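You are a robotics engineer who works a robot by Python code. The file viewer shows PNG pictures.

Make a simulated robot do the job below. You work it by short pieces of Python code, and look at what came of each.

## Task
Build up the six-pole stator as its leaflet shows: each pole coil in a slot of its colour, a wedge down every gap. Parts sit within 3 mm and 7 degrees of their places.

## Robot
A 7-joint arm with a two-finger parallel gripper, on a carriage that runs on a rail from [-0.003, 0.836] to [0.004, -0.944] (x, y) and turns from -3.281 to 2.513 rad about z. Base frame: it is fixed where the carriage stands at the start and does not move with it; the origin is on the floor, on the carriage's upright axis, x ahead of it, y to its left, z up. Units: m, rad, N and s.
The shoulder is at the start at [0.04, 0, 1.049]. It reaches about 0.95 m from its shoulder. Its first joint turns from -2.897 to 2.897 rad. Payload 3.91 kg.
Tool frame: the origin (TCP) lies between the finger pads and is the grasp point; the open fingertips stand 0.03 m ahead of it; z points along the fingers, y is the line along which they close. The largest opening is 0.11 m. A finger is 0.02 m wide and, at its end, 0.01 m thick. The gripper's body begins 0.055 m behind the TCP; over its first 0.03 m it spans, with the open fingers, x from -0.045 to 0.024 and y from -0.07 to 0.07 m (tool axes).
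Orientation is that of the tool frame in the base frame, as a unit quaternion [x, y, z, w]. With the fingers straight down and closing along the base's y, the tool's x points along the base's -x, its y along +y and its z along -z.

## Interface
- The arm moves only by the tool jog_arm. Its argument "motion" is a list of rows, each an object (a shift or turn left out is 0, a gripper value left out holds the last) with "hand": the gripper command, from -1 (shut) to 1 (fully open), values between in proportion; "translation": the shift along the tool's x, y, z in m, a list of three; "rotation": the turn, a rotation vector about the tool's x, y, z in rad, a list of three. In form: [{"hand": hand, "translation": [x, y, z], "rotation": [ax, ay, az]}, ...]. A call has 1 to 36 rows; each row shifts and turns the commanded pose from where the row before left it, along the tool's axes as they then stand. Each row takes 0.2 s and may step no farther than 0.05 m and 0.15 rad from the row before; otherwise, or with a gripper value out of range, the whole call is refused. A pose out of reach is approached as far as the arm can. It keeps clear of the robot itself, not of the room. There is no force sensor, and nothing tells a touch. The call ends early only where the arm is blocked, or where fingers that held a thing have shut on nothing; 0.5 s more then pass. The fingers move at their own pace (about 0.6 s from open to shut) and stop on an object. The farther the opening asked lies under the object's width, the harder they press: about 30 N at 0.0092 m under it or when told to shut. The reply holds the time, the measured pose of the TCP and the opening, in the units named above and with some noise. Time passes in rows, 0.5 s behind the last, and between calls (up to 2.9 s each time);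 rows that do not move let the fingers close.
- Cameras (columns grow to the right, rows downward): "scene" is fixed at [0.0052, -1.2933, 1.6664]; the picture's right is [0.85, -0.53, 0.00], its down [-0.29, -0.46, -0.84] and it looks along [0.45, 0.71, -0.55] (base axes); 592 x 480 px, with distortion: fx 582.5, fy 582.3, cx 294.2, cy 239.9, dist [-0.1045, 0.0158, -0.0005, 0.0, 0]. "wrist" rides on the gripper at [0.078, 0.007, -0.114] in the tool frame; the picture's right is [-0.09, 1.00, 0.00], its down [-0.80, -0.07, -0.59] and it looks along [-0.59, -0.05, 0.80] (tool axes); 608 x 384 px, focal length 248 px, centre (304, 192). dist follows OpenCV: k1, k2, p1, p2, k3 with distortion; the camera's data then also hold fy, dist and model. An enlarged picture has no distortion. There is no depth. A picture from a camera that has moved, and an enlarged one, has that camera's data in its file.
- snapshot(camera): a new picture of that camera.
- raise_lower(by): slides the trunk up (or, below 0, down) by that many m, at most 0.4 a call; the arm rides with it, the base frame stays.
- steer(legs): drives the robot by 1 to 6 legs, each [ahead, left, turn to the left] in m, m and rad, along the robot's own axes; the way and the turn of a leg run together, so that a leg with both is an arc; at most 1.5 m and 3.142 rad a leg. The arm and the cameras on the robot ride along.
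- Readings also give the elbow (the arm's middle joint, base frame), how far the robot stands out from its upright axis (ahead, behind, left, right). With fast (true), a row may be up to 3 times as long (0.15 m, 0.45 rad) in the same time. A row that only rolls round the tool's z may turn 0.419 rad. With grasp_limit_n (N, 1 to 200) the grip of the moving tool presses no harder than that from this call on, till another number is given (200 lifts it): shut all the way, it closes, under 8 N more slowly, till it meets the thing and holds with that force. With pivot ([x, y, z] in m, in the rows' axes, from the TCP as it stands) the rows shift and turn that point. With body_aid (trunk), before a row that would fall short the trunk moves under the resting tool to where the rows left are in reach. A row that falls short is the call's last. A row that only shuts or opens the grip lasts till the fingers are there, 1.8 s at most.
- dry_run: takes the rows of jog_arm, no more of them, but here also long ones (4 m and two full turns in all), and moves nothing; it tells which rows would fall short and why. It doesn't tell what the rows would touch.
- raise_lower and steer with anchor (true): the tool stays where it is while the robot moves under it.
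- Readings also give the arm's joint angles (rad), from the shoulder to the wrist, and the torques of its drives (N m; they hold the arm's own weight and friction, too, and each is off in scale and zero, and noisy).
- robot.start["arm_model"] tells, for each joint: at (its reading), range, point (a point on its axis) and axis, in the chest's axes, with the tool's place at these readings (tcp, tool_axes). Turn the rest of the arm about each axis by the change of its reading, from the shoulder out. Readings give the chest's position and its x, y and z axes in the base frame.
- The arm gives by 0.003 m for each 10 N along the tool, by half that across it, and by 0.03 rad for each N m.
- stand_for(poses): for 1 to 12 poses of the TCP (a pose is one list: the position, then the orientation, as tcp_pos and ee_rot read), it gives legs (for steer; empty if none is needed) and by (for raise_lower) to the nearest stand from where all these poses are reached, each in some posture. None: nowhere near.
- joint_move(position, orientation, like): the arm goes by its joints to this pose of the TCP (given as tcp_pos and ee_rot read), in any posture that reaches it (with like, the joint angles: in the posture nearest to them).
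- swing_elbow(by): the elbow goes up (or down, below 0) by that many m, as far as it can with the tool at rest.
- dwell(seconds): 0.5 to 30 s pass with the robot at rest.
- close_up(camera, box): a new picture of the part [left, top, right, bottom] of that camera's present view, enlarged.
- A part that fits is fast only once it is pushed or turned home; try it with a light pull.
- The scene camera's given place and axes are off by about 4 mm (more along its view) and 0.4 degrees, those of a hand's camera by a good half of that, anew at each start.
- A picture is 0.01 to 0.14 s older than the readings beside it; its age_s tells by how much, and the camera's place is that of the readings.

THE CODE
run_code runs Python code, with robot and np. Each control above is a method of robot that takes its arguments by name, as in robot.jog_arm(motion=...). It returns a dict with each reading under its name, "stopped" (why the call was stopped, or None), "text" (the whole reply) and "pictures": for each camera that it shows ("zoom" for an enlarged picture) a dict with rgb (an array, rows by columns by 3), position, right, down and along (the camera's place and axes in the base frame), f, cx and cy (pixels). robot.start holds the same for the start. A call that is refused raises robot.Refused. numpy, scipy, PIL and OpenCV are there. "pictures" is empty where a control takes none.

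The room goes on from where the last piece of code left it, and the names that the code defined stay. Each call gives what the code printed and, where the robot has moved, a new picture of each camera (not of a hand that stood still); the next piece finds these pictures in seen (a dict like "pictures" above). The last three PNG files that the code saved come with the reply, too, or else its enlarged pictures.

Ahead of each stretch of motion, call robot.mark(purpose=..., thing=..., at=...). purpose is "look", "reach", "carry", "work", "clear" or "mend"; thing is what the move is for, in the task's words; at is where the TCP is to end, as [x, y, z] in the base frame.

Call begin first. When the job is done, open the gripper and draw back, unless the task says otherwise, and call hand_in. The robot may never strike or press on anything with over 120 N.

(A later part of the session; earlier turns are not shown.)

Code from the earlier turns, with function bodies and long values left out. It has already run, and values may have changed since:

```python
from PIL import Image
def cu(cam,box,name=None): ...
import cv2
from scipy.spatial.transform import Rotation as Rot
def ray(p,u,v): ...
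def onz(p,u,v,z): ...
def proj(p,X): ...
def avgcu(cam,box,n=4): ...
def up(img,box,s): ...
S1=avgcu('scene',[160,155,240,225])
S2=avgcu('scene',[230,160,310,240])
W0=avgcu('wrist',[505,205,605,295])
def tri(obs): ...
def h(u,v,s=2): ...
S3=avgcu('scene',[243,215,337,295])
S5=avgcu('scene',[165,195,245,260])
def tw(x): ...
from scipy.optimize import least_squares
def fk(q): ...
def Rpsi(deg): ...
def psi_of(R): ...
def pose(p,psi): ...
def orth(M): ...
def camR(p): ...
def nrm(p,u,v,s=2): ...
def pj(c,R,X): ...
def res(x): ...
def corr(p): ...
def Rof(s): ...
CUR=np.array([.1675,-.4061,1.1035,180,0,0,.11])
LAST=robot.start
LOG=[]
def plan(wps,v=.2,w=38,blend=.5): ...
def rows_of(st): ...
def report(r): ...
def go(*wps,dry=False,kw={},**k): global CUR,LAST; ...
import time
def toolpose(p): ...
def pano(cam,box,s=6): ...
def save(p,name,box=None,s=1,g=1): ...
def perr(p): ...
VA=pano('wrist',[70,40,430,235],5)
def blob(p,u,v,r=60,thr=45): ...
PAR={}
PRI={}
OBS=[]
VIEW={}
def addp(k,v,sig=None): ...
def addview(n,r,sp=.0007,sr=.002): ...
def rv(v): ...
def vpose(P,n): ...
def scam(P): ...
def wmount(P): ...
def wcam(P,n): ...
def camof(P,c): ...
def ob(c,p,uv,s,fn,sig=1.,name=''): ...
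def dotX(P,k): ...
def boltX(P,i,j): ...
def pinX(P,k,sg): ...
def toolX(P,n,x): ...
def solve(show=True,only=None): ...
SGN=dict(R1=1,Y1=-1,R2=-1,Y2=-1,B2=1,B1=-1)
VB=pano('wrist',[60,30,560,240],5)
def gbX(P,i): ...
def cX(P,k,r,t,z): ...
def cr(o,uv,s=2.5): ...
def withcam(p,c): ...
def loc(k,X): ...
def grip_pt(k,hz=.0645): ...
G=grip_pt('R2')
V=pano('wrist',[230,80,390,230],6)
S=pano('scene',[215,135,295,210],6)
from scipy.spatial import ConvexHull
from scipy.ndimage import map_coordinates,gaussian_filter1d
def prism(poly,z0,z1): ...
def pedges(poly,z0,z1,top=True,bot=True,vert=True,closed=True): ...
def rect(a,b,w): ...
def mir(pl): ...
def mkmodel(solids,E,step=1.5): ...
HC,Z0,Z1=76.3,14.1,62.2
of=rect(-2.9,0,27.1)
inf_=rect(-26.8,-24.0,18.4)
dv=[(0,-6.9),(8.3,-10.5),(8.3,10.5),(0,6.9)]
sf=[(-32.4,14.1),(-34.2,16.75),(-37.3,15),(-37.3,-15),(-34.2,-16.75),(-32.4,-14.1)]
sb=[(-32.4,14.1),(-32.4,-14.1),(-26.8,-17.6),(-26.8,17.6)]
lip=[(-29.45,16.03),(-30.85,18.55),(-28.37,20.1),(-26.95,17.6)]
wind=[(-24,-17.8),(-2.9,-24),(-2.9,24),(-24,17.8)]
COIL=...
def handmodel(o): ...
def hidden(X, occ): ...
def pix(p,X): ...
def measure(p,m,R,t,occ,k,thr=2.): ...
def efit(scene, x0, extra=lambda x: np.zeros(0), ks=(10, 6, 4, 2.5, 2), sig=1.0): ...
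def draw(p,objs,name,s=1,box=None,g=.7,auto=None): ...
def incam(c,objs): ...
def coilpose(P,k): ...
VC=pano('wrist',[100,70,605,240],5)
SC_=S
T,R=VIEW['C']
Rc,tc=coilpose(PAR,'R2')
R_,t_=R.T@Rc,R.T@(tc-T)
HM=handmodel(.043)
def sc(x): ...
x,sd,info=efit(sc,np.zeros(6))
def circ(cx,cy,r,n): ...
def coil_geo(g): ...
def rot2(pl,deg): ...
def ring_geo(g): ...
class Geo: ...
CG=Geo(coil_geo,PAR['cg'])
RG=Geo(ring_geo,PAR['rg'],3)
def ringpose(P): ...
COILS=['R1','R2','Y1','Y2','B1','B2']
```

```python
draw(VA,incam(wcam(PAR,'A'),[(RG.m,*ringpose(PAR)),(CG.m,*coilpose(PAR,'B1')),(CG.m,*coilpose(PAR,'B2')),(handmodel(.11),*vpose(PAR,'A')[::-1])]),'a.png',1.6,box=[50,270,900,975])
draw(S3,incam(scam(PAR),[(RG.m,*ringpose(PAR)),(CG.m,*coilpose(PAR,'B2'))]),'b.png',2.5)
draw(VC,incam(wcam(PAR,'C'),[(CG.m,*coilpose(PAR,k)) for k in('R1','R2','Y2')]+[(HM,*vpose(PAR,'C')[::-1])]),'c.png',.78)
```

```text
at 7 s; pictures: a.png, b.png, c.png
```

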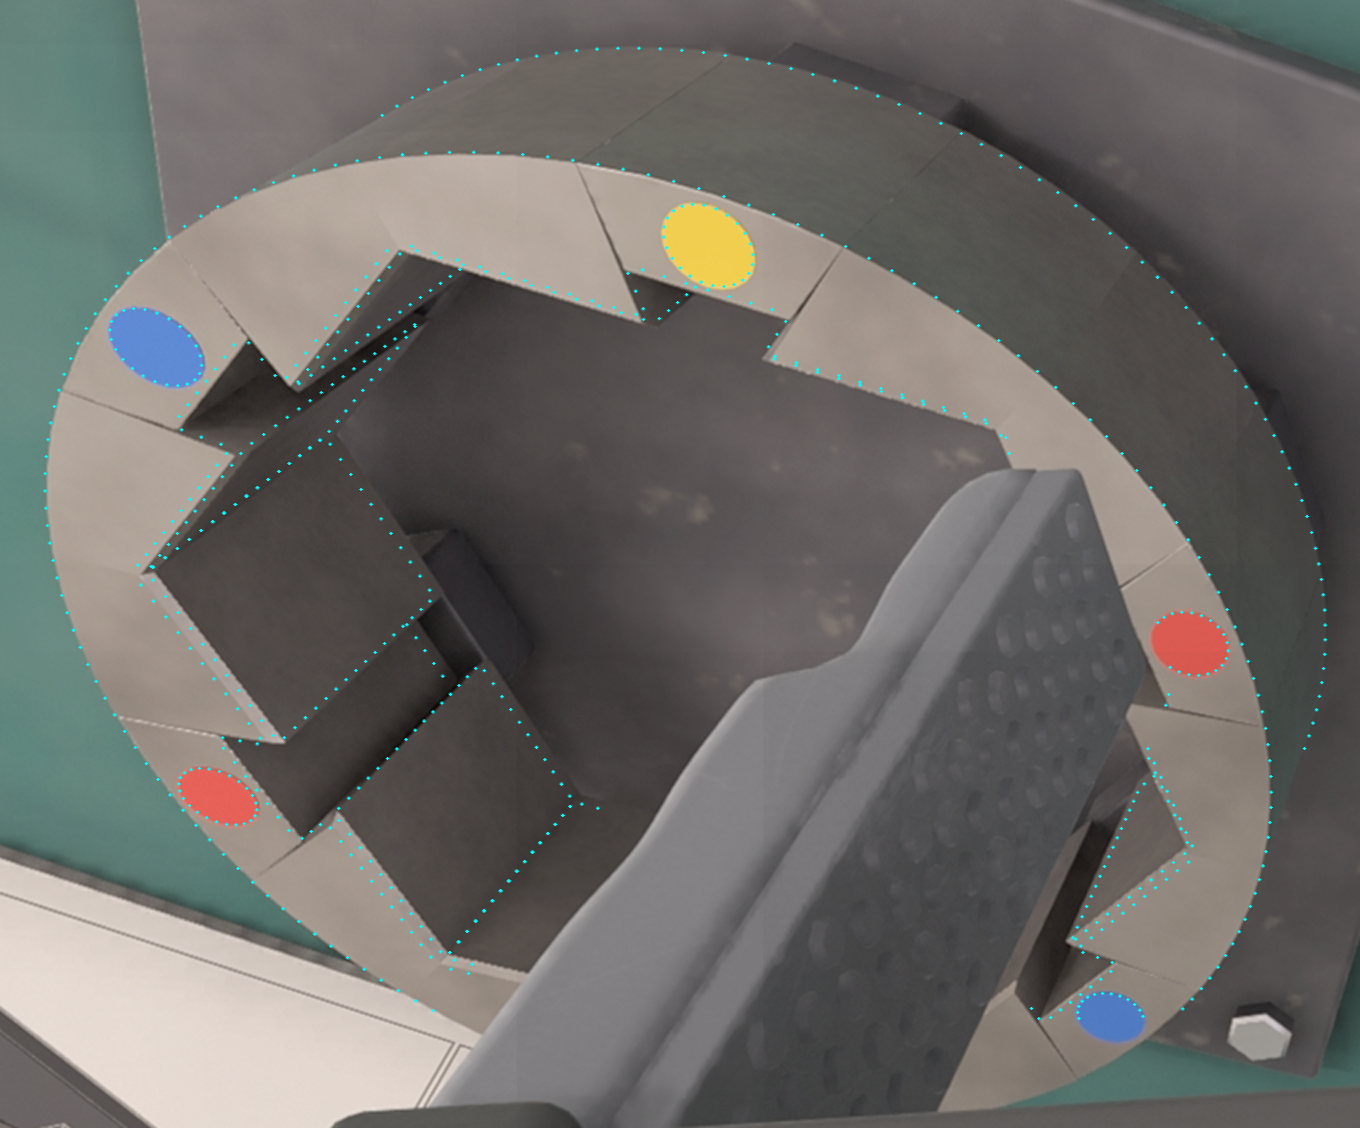

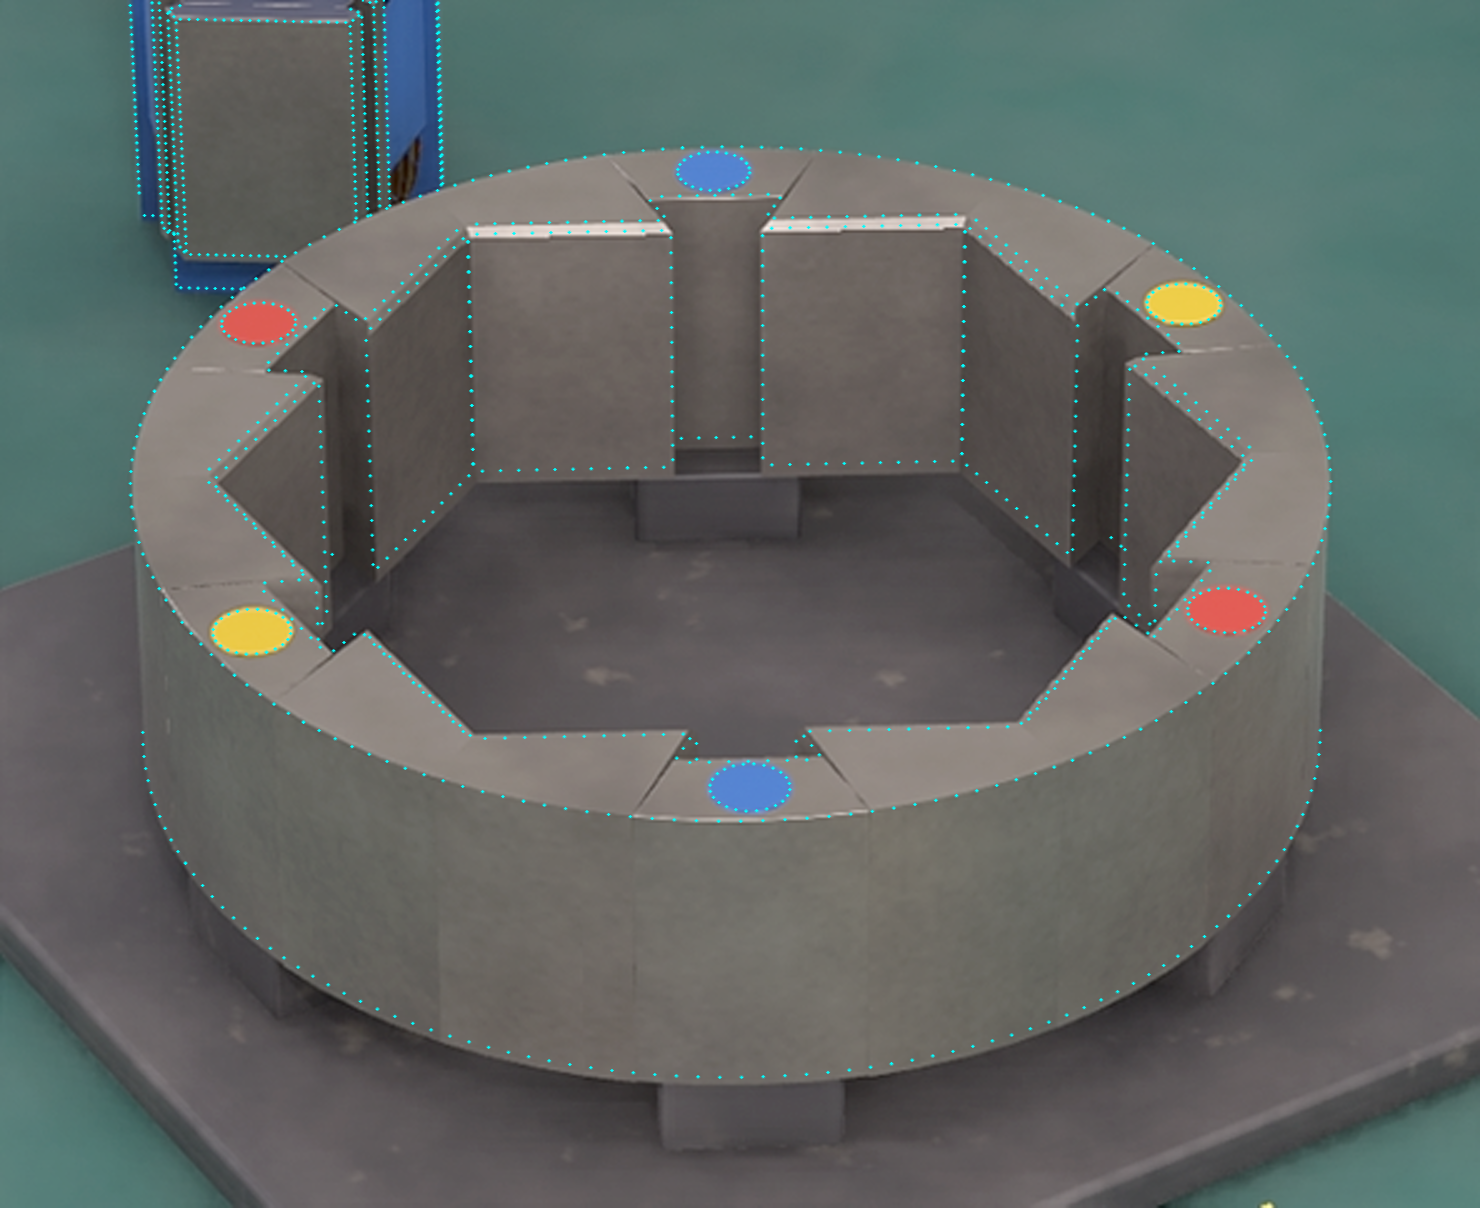

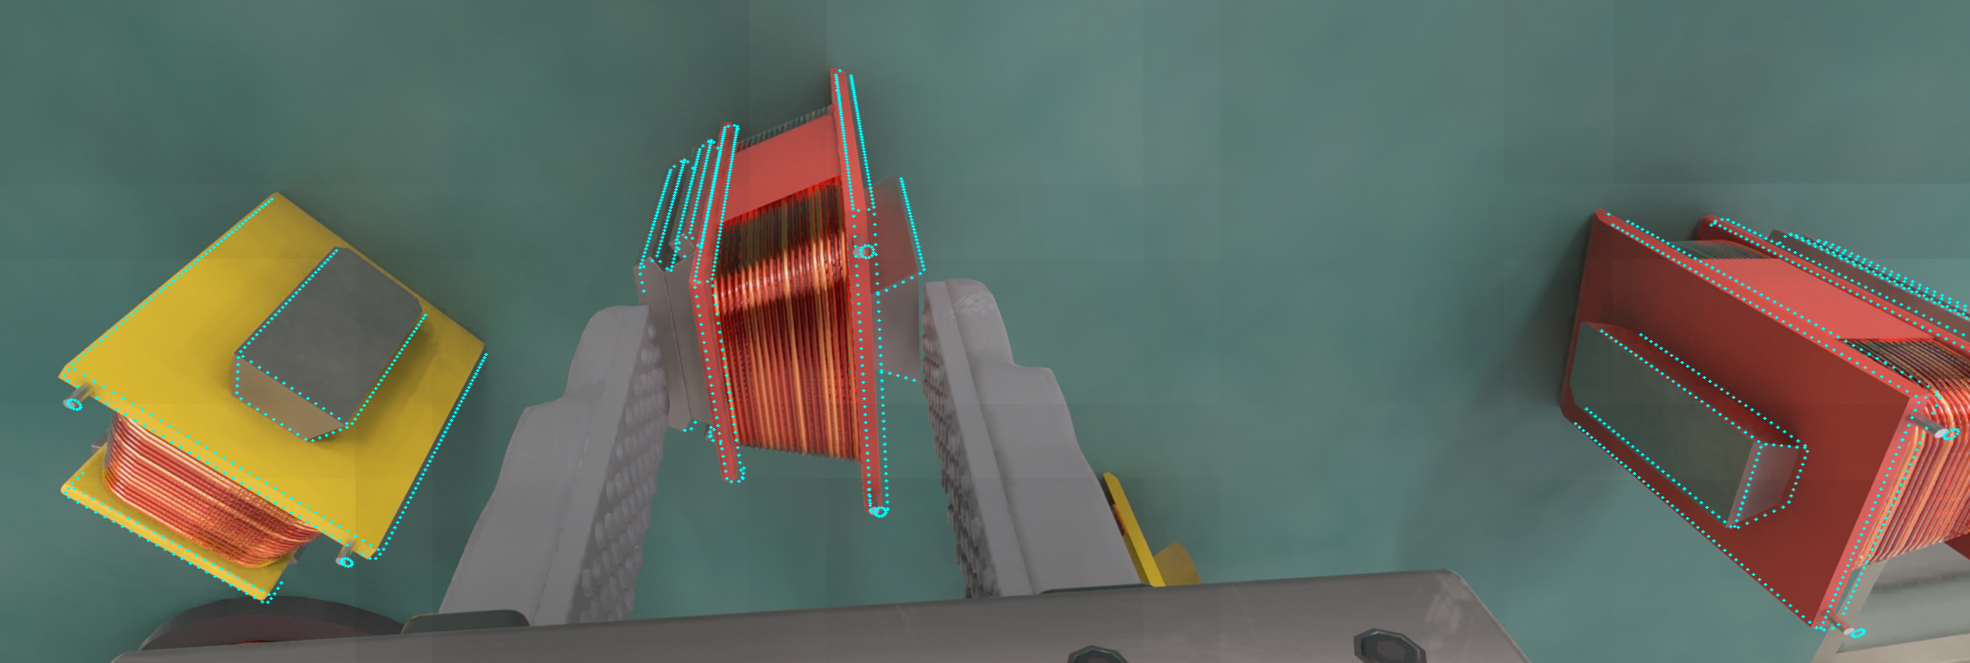

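```python
def ring_geo(g):
    Rd,rd,Ro,Hr,ap,ch,sn,sb_,sw,dz,fl,cz=g*1e3;S=[];E=[];t30=np.tan(np.pi/6);sl=(sw-sn)/(sb_-ap)
    E+=pedges(circ(0,0,Ro,180),-Hr,0,vert=False)
    for i in range(6):
        a=60*i;E+=pedges(rot2(circ(Rd,0,rd,24),a),0,dz,bot=False,vert=False)
        S.append(prism(rot2([(sb_,-sw),(Ro*np.cos(.19),-Ro*np.sin(.19)),(Ro-.1,0),(Ro*np.cos(.19),Ro*np.sin(.19)),(sb_,sw)],a),-Hr,0))
        E+=pedges(rot2([(sb_,-sw+1),(sb_,sw-1)],a),-Hr,0,vert=False,closed=False)
        for m in(lambda x:x,mir):
            arc=[((Ro-.1)*np.cos(b),(Ro-.1)*np.sin(b)) for b in np.linspace(.19,np.pi/6,5)]
            S.append(np.r_[prism(rot2(m([(ap,sn),(sb_,sw)]+arc+[(ap,ap*t30)]),a),-Hr,-cz),prism(rot2(m([(ap+ch,sn+ch*sl+fl),(sb_,sw+fl)]+arc+[(ap+ch,(ap+ch)*t30)]),a),-cz,0)])
            E+=pedges(rot2(m([(ap+ch,sn+ch*sl+fl),(ap+ch,ap*t30)]),a),0,0,bot=False,vert=False,closed=False)
            E+=pedges(rot2(m([(ap,sn),(ap,ap*t30)]),a),-Hr,-cz,closed=False)
            E+=pedges(rot2(m([(ap+ch,sn+ch*sl+fl),(sb_,sw+fl)]),a),0,0,bot=False,vert=False,closed=False)
    return S,E
addp('rg',np.array([86,6,94,50,70.3,1.2,7.5,79,11.2,.3,1.5,2.2])*1e-3,np.array([1,1,1,1,1,1,1,1,.1,.1,1,1])*1e-3)
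RG=Geo(ring_geo,PAR['rg'],3)
PAR['cg'][1:3]=[.013,.063];addp('cg',PAR['cg'],.0005);CG.set(PAR['cg'])
for k,a,b in (('R2',(100+564/6,0),None),):pass
for k,a,b in (('R1',(1849,632),(1941,434)),('Y2',(344,559),(71,401))):
    ob('C',VC,a,.78,lambda P,k=k:pinX(P,k,SGN[k]),2,k);ob('C',VC,b,.78,lambda P,k=k:pinX(P,k,-SGN[k]),2,k)
ob('C',V,(564,726),1,lambda P:pinX(P,'R2',-1),1,'R2');ob('C',V,(541,327),1,lambda P:pinX(P,'R2',1),1,'R2')
for i,a in enumerate([(283,293),(371,278),(580,240),(664,225)]): ob('S',SC_,a,2,lambda P,i=i:toolX(P,'C',gbX(P,i)),.7,'gb')
solve(False)
EV=[('S',S1,['R1','Y1','B1'],None),('S',S2,['R2','Y2','B2','ring'],None),('S',S3,['ring'],None),('S',S5,['B1'],None),('0',W0,['R1','Y1'],None),('A',VA,['ring','B1','B2'],handmodel(.11)),('B',VB,['R1','R2','Y2'],handmodel(.053)),('C',VC,['R1','R2','Y2'],HM)]
def bigfit(ks=(4,2.5),free=None,show=True):
    keys=list(PAR) if free is None else free;ix=np.cumsum([0]+[len(PAR[k]) for k in keys])
    def un(x): return {**PAR,**{k:x[ix[i]:ix[i+1]] for i,k in enumerate(keys)}}
    def scene(x):
        P=un(x);cm=CG.at(P['cg']);rm=RG.at(P['rg']);O={k:(cm,*coilpose(P,k)) for k in COILS};O['ring']=(rm,*ringpose(P))
        return [(p,incam(camof(P,c),[(O[k] if isinstance(k,str) else k(P,cm)) for k in L]+([(hm,*vpose(P,c)[::-1])] if hm else []))) for c,p,L,hm in EV]
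    def extra(x):
        P=un(x);C={c:camof(P,c) for c in set(o[0] for o in OBS)}
        return np.concatenate([(pj(*C[c],fn(P))-n)/s for c,n,fn,s,_ in OBS]+[(P[k]-m)/s for k,(m,s) in PRI.items()])
    x,sd,info=efit(scene,np.concatenate([PAR[k] for k in keys]),extra,ks,sig=1.);PAR.update(un(x));CG.set(PAR['cg']);RG.set(PAR['rg'])
    if show:
        for i,k in enumerate(keys): print(k,(PAR[k]*1e3).round(2),'+-',(sd[ix[i]:ix[i+1]]*1e3).round(1) if len(PAR[k])<8 else '')
        print(info)
    return scene(x)
t=time.time();bigfit((5,4),show=False);sc_=bigfit((3,2));print(time.time()-t)
draw(*sc_[-1],'a.png',2,auto=1)
```

```text
sc [ -1.57 -10.67   0.51  -6.11  -1.29  -2.2 ] +- [1.6 1.5 1.9 0.3 1.  0.7]
wc [ 1.15  3.84  1.   -0.66 -1.13 -0.96] +- [0.3 0.1 1.7 1.  1.1 1.2]
L [28.76] +- [1.8]
ring [ 600.6  -332.09  894.29    3.44   86.16] +- [0.5 0.5 1.8 1.3 0.1]
bolt [ 99.93 835.07] +- [0.2 1.8]
pin [ 23.05 902.77] +- [0.  1.8]
zt [820.83] +- [1.8]
R1 [509.5   72.52  65.03] +- [0.5 0.5 1.3]
Y1 [ 613.85  119.06 3394.96] +- [0.5 0.6 1.8]
R2 [ 673.02    1.75 2989.36] +- [0.5 0.5 1.3]
Y2 [ 780.55   -6.47 3691.  ] +- [0.5 0.6 1.4]
B2 [ 631.93 -130.9   966.12] +- [0.4 0.5 2. ]
B1 [ 460.24 -107.4  2563.67] +- [0.4 0.4 1.5]
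v0 [ 0.49  0.92 -0.71 -1.97  0.21  0.37] +- [0.6 0.6 0.4 0.9 1.1 1. ]
vA [ 0.57 -0.01 -0.04  0.46  1.94  0.86] +- [0.4 0.4 0.4 0.9 1.  1. ]
led [  7.07 -57.4  -88.91] +- [0.6 0.7 1.8]
fb1 [  6.02 -71.84 -49.4 ] +- [0.6 0.7 1.8]
fb2 [ -4.68 -72.66 -49.91] +- [0.6 0.7 1.8]
vB [-0.36 -0.64  0.18  0.39  1.37 -1.7 ] +- [0.4 0.4 0.4 1.  0.9 1. ]
oB [26.51] +- [0.2]
gb [ 22.84  45.94  25.15 -64.41] +- [0.3 0.1 0.1 1.7]
g [77.05 27.1   2.92 62.92  6.92 10.5   8.32] +- [0.1 0.  0.1 0.1 0.1 0.1 0.1]
vC [-0.64  0.06  0.59  1.86  0.56  0.39] +- [0.4 0.4 0.4 1.  0.8 1. ]
cg [77.09 13.23 63.03 27.07  2.97 26.55 23.97 18.26  6.92 10.56  8.36 32.48 14.05 34.18 16.9  37.42 15.13 31.01 18.8  28.3  20.32 22.98 82.07 76.77] +- 
rg [86.1   6.28 93.96 49.91 69.87  0.95  7.2  78.29 11.17  0.26  0.77  1.51] +- 
[(681, 0.22), (705, 0.15), (199, 0.26), (664, 0.14), (565, 0.19), (642, 0.26), (284, 0.33), (929, 0.16), (689, 0.21), (629, 0.27), (547, 0.2), (690, 0.2), (714, 0.2), (313, 0.22), (671, 0.21), (619, 0.29), (351, 0.12), (554, 0.24), (593, 0.28), (351, 0.16)]
36.426350593566895
at 7 s; pictures: a.png
```

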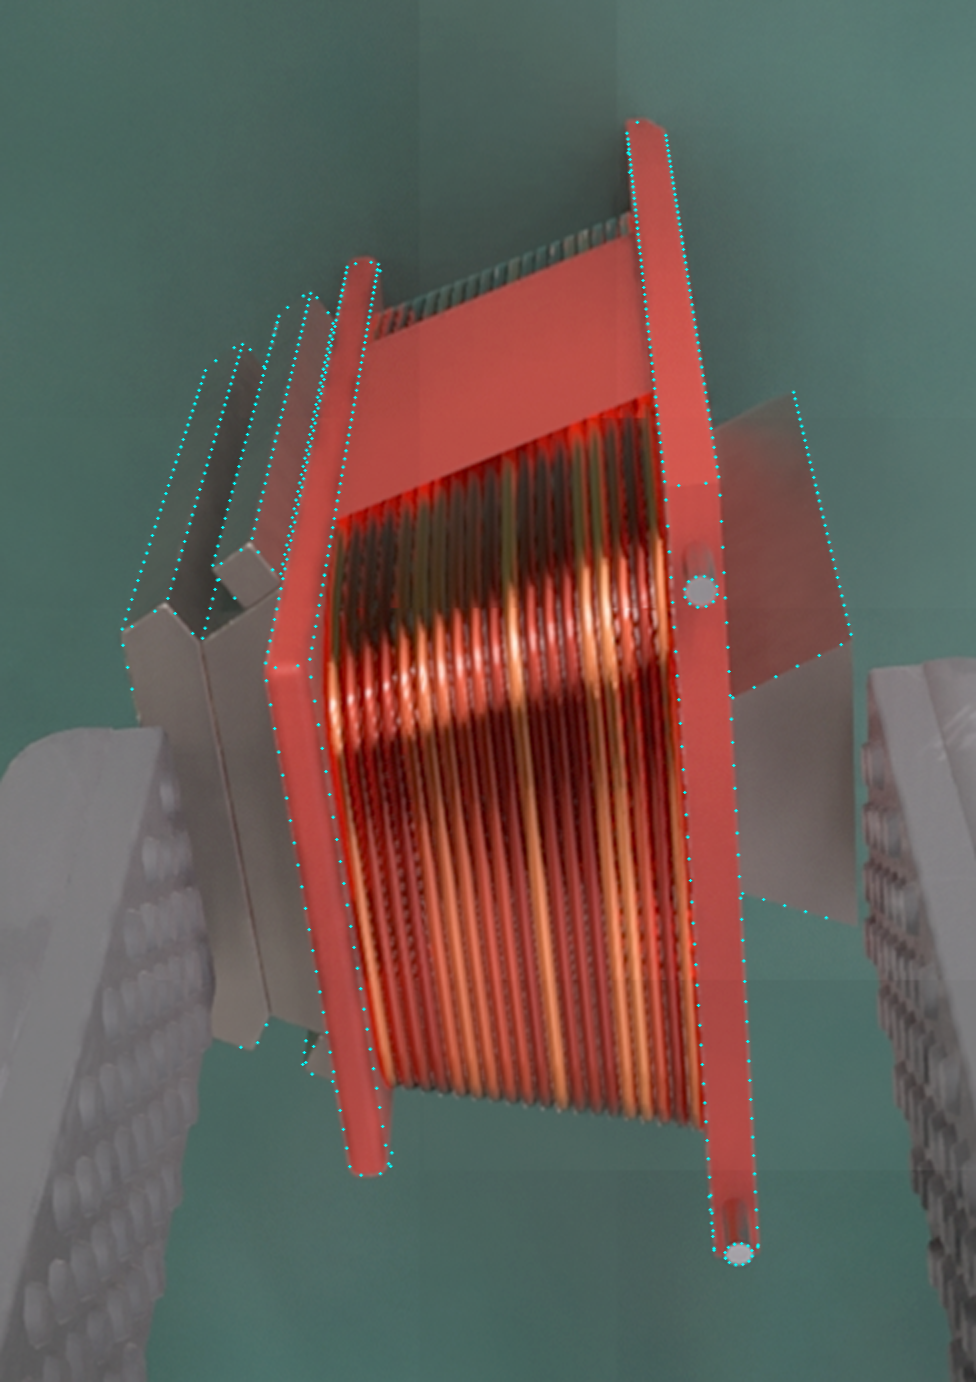

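```python
r=go(dict(d=[0,0,-.001],o=.036,t=.2),blend=.01) if False else None
def grip(o,d=(0,0,0),kw={}):
    global CUR,LAST
    s=CUR.copy();s[:3]+=d;s[6]=o;st=[s,s] if any(d) else [s]
    r=robot.jog_arm(motion=rows_of(st),**kw);CUR=s;LAST=r;LOG.append((CUR.copy(),{k:v for k,v in r.items() if k!='pictures'}));report(r);return r
r=grip(0,(0,0,-.001))
def reading(): return np.array(LAST['tcp_pos']),Rot.from_quat(LAST['ee_rot']).as_matrix()
T,R=reading();Rc,tc=coilpose(PAR,'R2');INH=(R.T@Rc,R.T@(tc-T))
PIV=np.array([-.0133,0,.07])
def inh(x,I=None):
    R_,t_=INH if I is None else I;Q=rv(x[3:6])@R_;return Q,t_+R_@PIV+x[:3]-Q@PIV
def fit_inhand(V,ks=(14,10,7,4,2.5,2)):
    global INH
    hm=handmodel(.0266)
    def sc(x): return [(V,incam(wmount(PAR),[(CG.m,*inh(x)),(hm,np.eye(3),np.zeros(3))]))]
    x,sd,info=efit(sc,np.zeros(6),lambda x:x/np.array([.001]*3+[.005]*3),ks=ks);s=sc(x);INH=inh(x)
    print('in hand: pivot',(INH[0]@PIV+INH[1])*1e3,'axes r',INH[0][:,0],'z',INH[0][:,2],info);draw(*s[0],'a.png',1.3,auto=0)
V=pano('wrist',[230,70,390,230],6);fit_inhand(V)
def slotpose(deg,dz=0,dr=0):
    R,t=ringpose(PAR);Q=R@rv([0,0,np.radians(deg)]);return Q,t+Q@[.0696+dr,0,-.0632+dz]
def tcp_for(Q,t,near):
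    R=Q@INH[0].T;T=t-R@INH[1];z=R[:,2];ax=np.cross([0,0,-1.],z);n=np.linalg.norm(ax);ln=ax/max(n,1e-12)*np.arcsin(n)
    ps=psi_of(rv(-ln)@R);ps+=360*round((near-ps)/360);return dict(p=T,psi=ps,lean=ln[:2])
w=tcp_for(*slotpose(120,.068),210);print(w)
go(dict(z=1.02),dict(p=[*w['p'][:2],1.02],psi=w['psi']),w,dry=True)
go(dict(z=1.02),dict(p=[.657,-.332,1.03],psi=270),dict(z=.925),dry=True)
go(dict(z=1.02),dict(p=[.629,-.381,1.03],psi=210),dict(z=.925),dry=True)
```

```text
t 7.5 stop None tcp [0.6854, 0.0004, 0.9149] err mm [0.  0.6 1.1] rot err deg [-0.07  0.09 -0.12] open 0.0263
  q [-0.017, 0.867, -0.03, 1.223, 0.024, 1.051, -1.429] tau [-0.35, -23.23, -0.06, -5.57, -0.29, 0.06, -0.14] chest [-0.0007, -0.0008, 1.0493]
in hand: pivot [-0.2878  0.0904 23.6194] axes r [0.0018 1.     0.0027] z [ 0.0028  0.0027 -1.    ] [(532, 0.34)]
{'p': array([ 0.5722, -0.2837,  0.9924]), 'psi': np.float64(210.09466488647269), 'lean': array([0.0009, 0.0038])}
14 every row is in reach
17 every row is in reach
18 every row is in reach
at 8 s; pictures: scene, wrist, a.png
```

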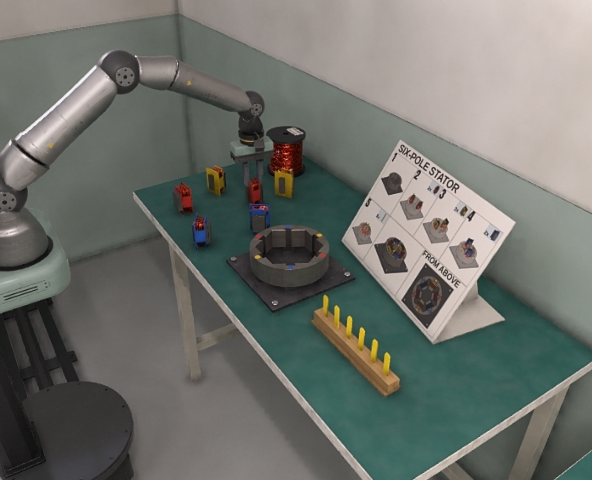

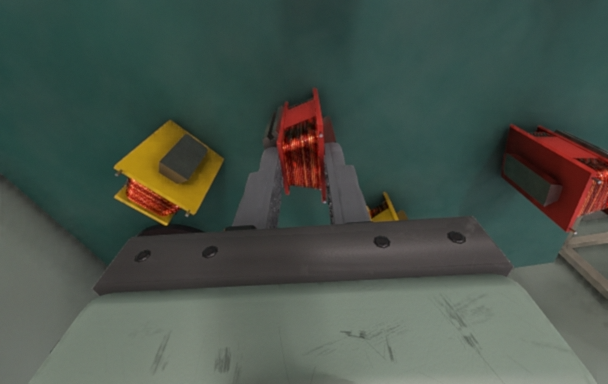

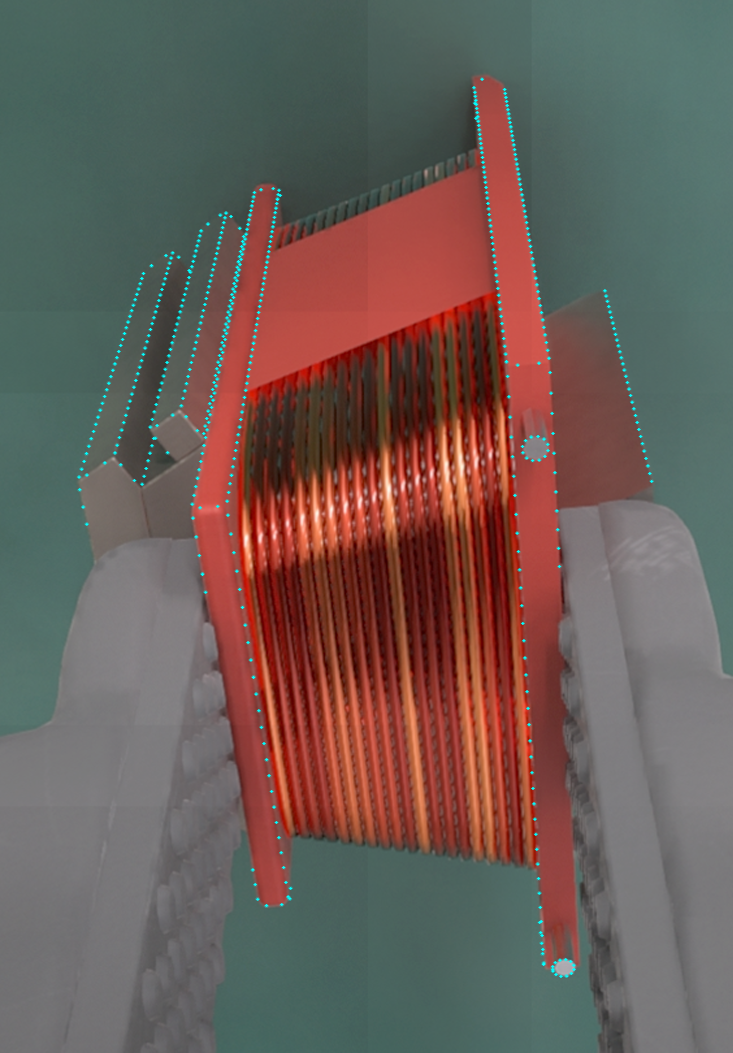

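```python
robot.mark(purpose='carry',thing='red pole coil',at=tcp_for(*slotpose(120,0),210)['p'].tolist())
w=tcp_for(*slotpose(120,.070),210)
r=go(dict(z=1.025,v=.15),dict(p=[*w['p'][:2],1.025],psi=w['psi']),dict(**w,v=.08))
NV=0
def rel(Q,t,deg):
    Qs,ts=slotpose(deg);Rr=Qs.T@Q;tr=Qs.T@(t-ts);return Rr,tr
def showrel(Q,t,deg):
    Rr,tr=rel(Q,t,deg)
    print(' vs slot',deg,': rot deg',np.degrees(Rot.from_matrix(Rr).as_rotvec()).round(2),'bottom(r,t,z)',(tr*1e3).round(2),'dovetail bottom',((Rr@[.004,0,.013]+tr-[.004,0,.013])*1e3).round(2),'top',((Rr@[.004,0,.063]+tr-[.004,0,.063])*1e3).round(2))
PLACED={}
def sbox(X,m=8):
    p=withcam(dict(f=582.5,cx=294.2,cy=239.9),'S');uv=proj(p,np.array(X));return [int(uv[:,0].min()-m),int(uv[:,1].min()-m),int(uv[:,0].max()+m),int(uv[:,1].max()+m)]
def hover_fit(deg,pics=None,ks=(12,8,5,3,2,2),sr=.01):
    global INH,TOOL,V,S
    T,R=reading()
    if pics is None:
        V=pano('wrist',[40,0,570,235],5);S=pano('scene',sbox([T+[0,0,-.0],[.5,-.33,.83],[.7,-.33,.9],[.6,-.43,.83],[.6,-.23,.9]],16),6)
    S['ks']=.6;hm=handmodel(LAST['opening']+.0003)
    def sc(x):
        Tt,Rt=T+x[:3],rv(x[3:6])@R;Q,t=inh(x[6:]);O=[(CG.m,Rt@Q,Tt+Rt@t),(RG.m,*ringpose(PAR)),(hm,Rt,Tt)]+[({**CG.m,'P':np.zeros((0,3))},*v) for v in PLACED.values()]
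        p,Qm=wmount(PAR);return [(V,incam((Tt+Rt@p,Rt@Qm),O)),(S,incam(scam(PAR),O))]
    x,sd,info=efit(sc,np.zeros(12),lambda x:x/np.array([.0007]*3+[.002]*3+[.0005]*3+[sr]*3),ks=ks);s=sc(x)
    INH=inh(x[6:]);TOOL=(T+x[:3],rv(x[3:6])@R)
    print('tool-reading',(x[:6]*1e3).round(2),'inhand change',(x[6:]*1e3).round(2),info)
    print(' tool-commanded mm',((TOOL[0]-CUR[:3])*1e3).round(2),'deg',np.degrees(Rot.from_matrix(TOOL[1]@Rof(CUR).T).as_rotvec()).round(2))
    showrel(TOOL[1]@INH[0],TOOL[0]+TOOL[1]@INH[1],deg)
    draw(*s[0],'a.png',1,auto=1);draw(*s[1],'b.png',1.5)
t=time.time();hover_fit(120);print(time.time()-t)
```

```text
t 11.2 stop None tcp [0.5716, -0.2837, 0.9941] err mm [-0.6 -0.  -0.3] rot err deg [-0.11  0.   -0.08] open 0.0264
  q [0.33, 0.675, -0.253, 1.368, 0.173, 1.122, -1.129] tau [0.74, -24.85, -2.37, -7.95, -0.2, 0.2, -0.12] chest [-0.0004, -0.0009, 1.0489]
tool-reading [-0.89  0.51 -0.41  0.57 -0.36  1.02] inhand change [ 0.06 -0.04 -0.03  1.07  0.78  0.23] [(536, 0.32), (743, 0.21), (592, 0.21), (824, 0.18)]
 tool-commanded mm [-1.46  0.49 -0.72] deg [-0.08 -0.02 -0.02]
 vs slot 120 : rot deg [ 0.07  0.14 -0.03] bottom(r,t,z) [ 0.92  1.17 69.27] dovetail bottom [ 0.95  1.15 69.26] top [ 1.07  1.09 69.26]
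21.954441785812378
at 11 s; pictures: scene, wrist, a.png, b.png
```

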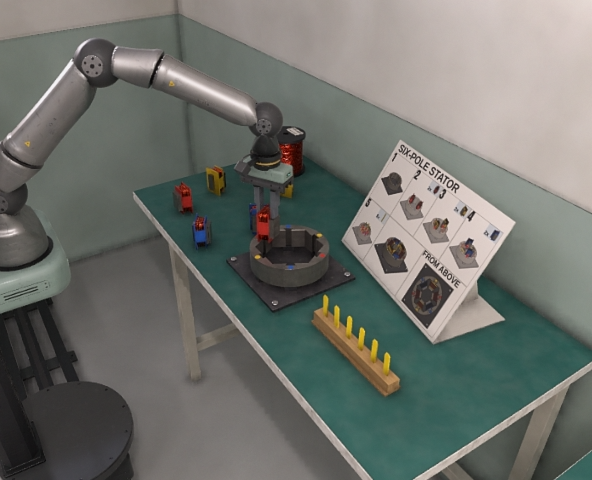

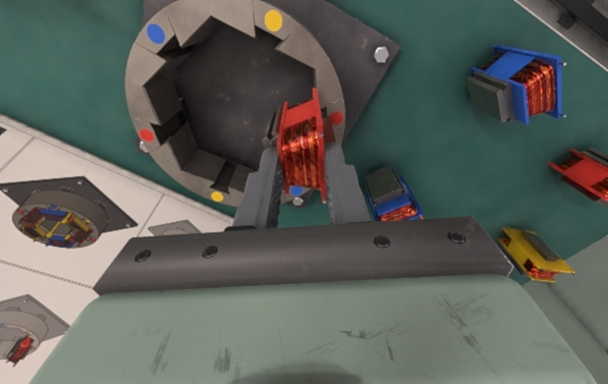

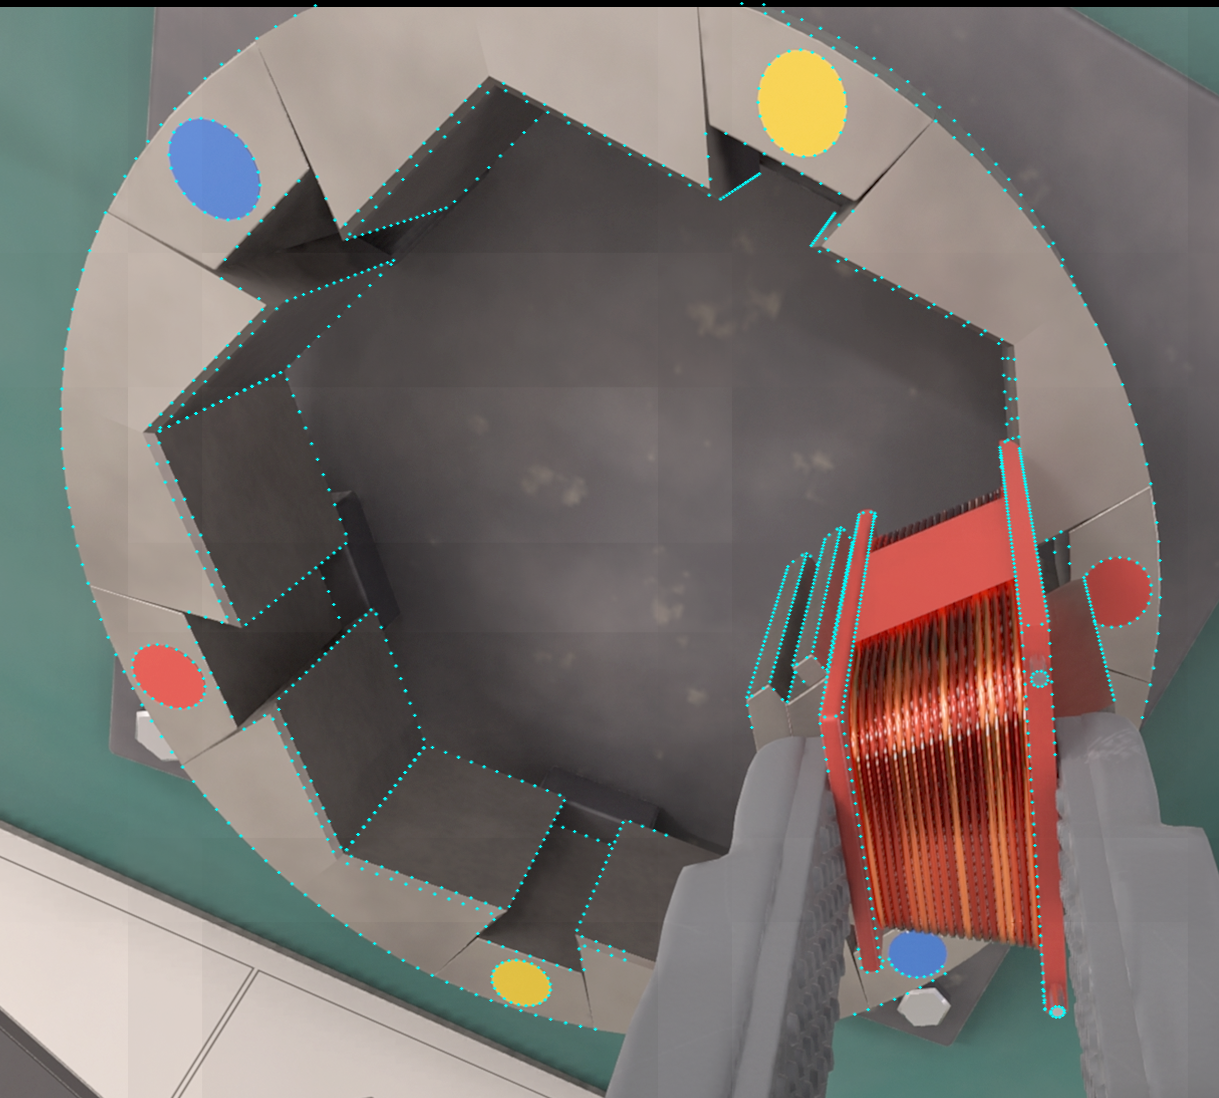

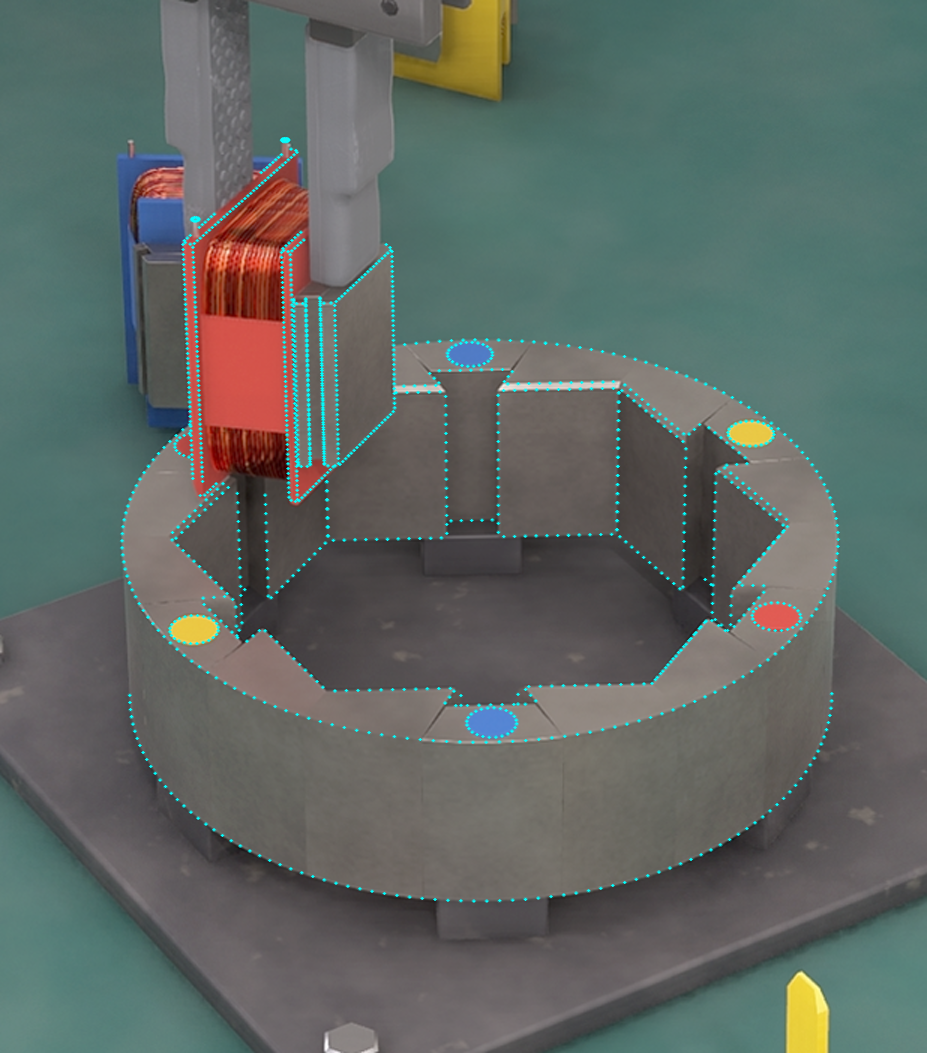

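```python
VD,SD=V,S;VIEW['D']=TOOL;addp('vD',np.zeros(6));T,R=reading();PRI['vD']=(np.r_[T-TOOL[0],Rot.from_matrix(R@TOOL[1].T).as_rotvec()],np.array([.0007]*3+[.002]*3));INH_D=INH
BIAS=TOOL[0]-CUR[:3]
def tgt(deg,dz,dr=0):
    w=tcp_for(*slotpose(deg,dz,dr),CUR[3]);w['p']=w['p']-BIAS*[1,1,0];return w
r=go(dict(**tgt(120,.067),v=.03),dict(**tgt(120,.053),v=.03),blend=.3)
hover_fit(120)
```

```text
t 12.5 stop None tcp [0.5733, -0.2856, 0.9777] err mm [-0.4 -1.5  0.3] rot err deg [-0.19  0.01 -0.09] open 0.0264
  q [0.332, 0.696, -0.248, 1.379, 0.176, 1.089, -1.131] tau [0.73, -25.65, -2.55, -7.6, -0.19, 0.15, -0.16] chest [-0.0003, -0.001, 1.0489]
tool-reading [-0.58  1.54 -0.38  0.26 -0.83  1.6 ] inhand change [ 0.01 -0.01 -0.   -0.29 -0.07  0.12] [(541, 0.34), (773, 0.22), (593, 0.23), (795, 0.18)]
 tool-commanded mm [-0.95  0.07 -0.06] deg [-0.17 -0.04  0.  ]
 vs slot 120 : rot deg [ 0.05  0.15 -0.01] bottom(r,t,z) [-0.88 -0.14 52.91] dovetail bottom [-0.85 -0.15 52.9 ] top [-0.71 -0.2  52.89]
at 13 s; pictures: scene, wrist, a.png, b.png
```

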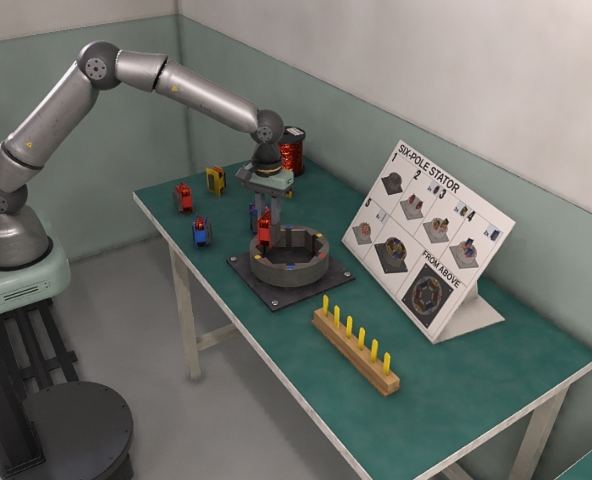

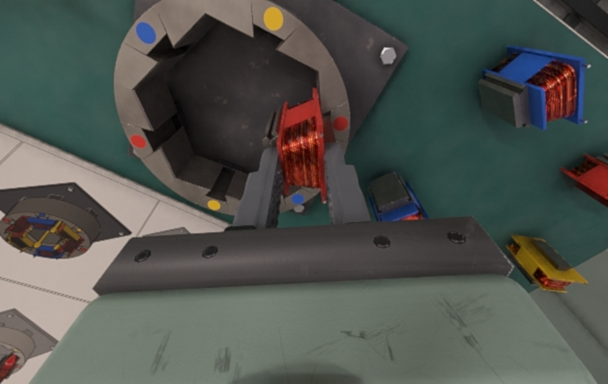

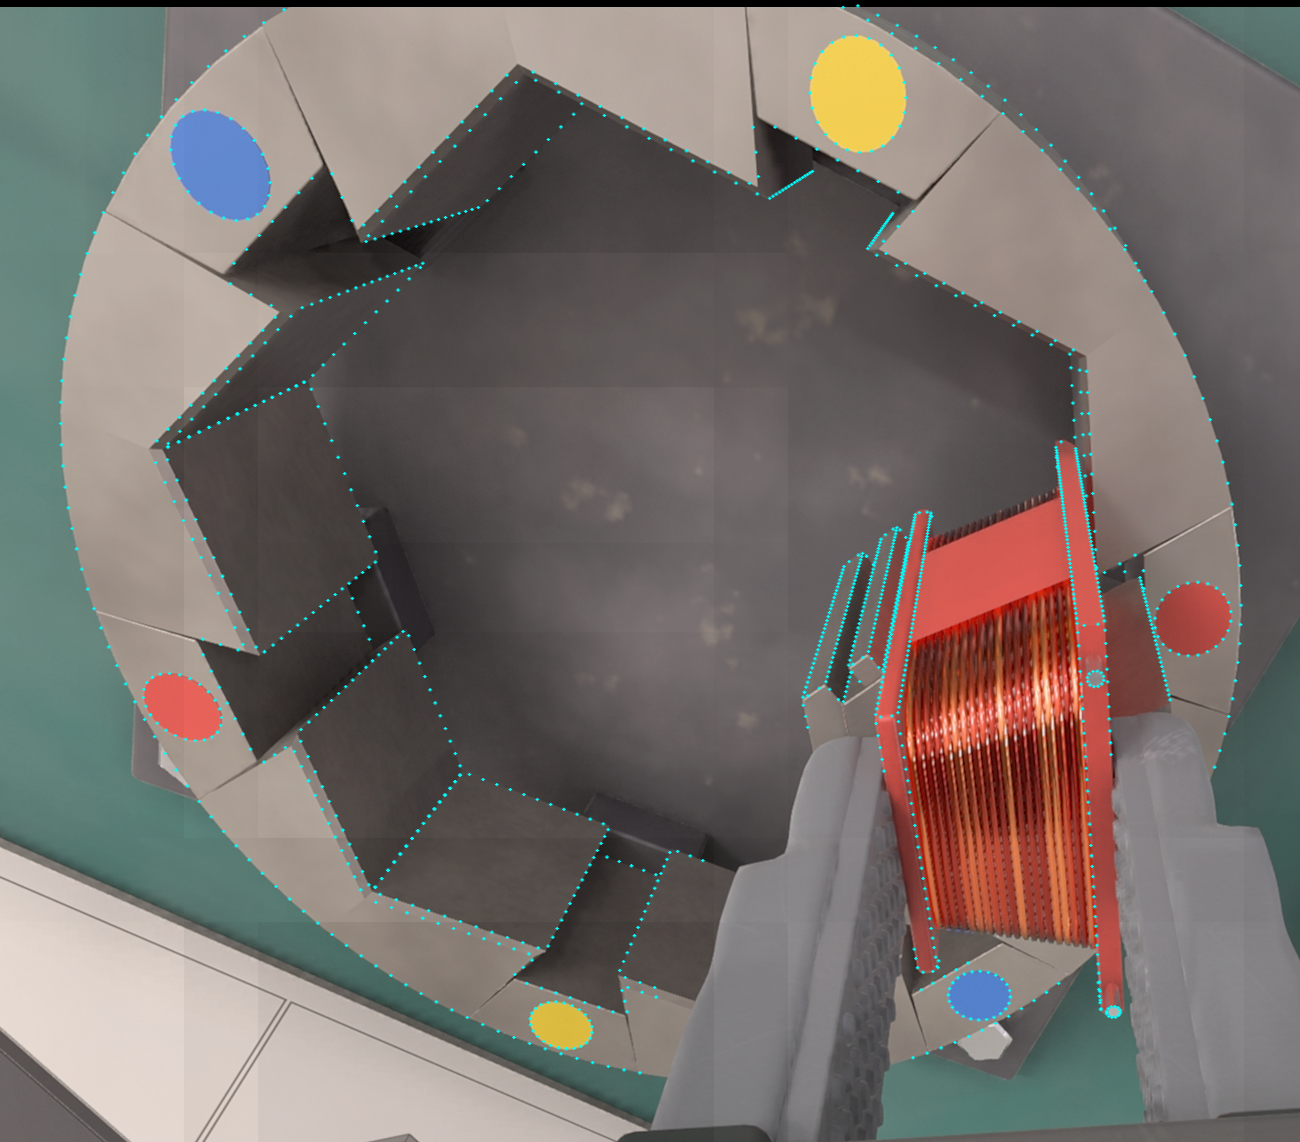

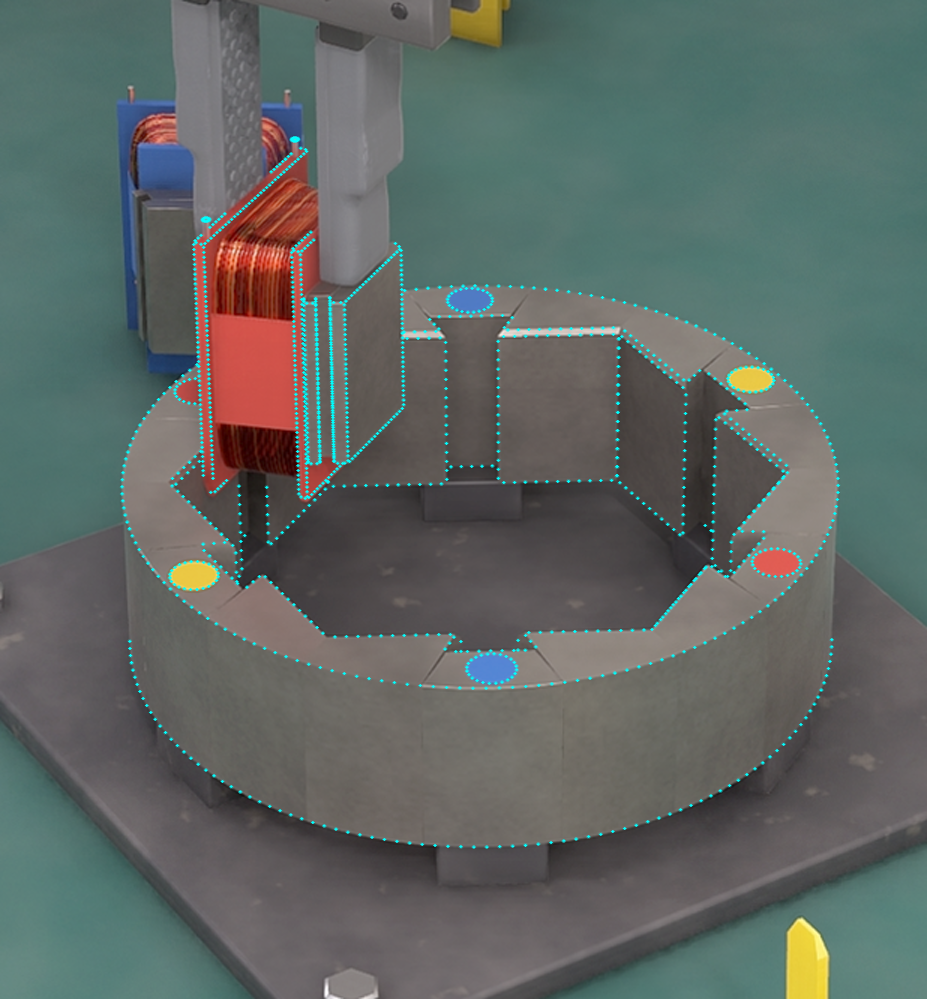

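```python
BIAS=TOOL[0]-CUR[:3]
r=go(dict(**tgt(120,.051),v=.015),dict(**tgt(120,.033),v=.03),blend=.3)
if r['tcp_pos'][2]-CUR[2]<.0025 and not r['stopped']:
    r=go(dict(**tgt(120,-.0015),v=.04),blend=.3)
hover_fit(120)
```

```text
t 14.2 stop None tcp [0.5734, -0.2839, 0.9577] err mm [ 0.2 -0.2  0.3] rot err deg [-0.17  0.02 -0.1 ] open 0.0264
  q [0.335, 0.717, -0.241, 1.4, 0.18, 1.049, -1.134] tau [0.25, -25.38, -2.24, -7.65, -0.14, -0.03, -0.07] chest [-0.0004, -0.0009, 1.0489]
t 15.6 stop None tcp [0.5727, -0.2844, 0.9258] err mm [-0.5 -0.7  2.9] rot err deg [ 0.08 -0.03 -0.1 ] open 0.0264
  q [0.344, 0.761, -0.229, 1.421, 0.188, 0.984, -1.141] tau [0.9, -23.11, -4.0, -6.51, -0.95, -0.11, -0.17] chest [-0.0006, -0.0008, 1.049]
tool-reading [-0.11  0.23 -0.84 -2.27  0.75  1.58] inhand change [-0.05  0.    0.07 -0.55  0.47 -0.36] [(496, 0.41), (653, 0.26), (544, 0.21), (757, 0.14)]
 tool-commanded mm [-0.56 -0.47  2.08] deg [-0.05  0.01 -0.01]
 vs slot 120 : rot deg [0.06 0.01 0.01] bottom(r,t,z) [-0.69 -0.02  0.51] dovetail bottom [-0.69 -0.03  0.51] top [-0.68 -0.08  0.51]
at 16 s; pictures: scene, wrist, a.png, b.png
```

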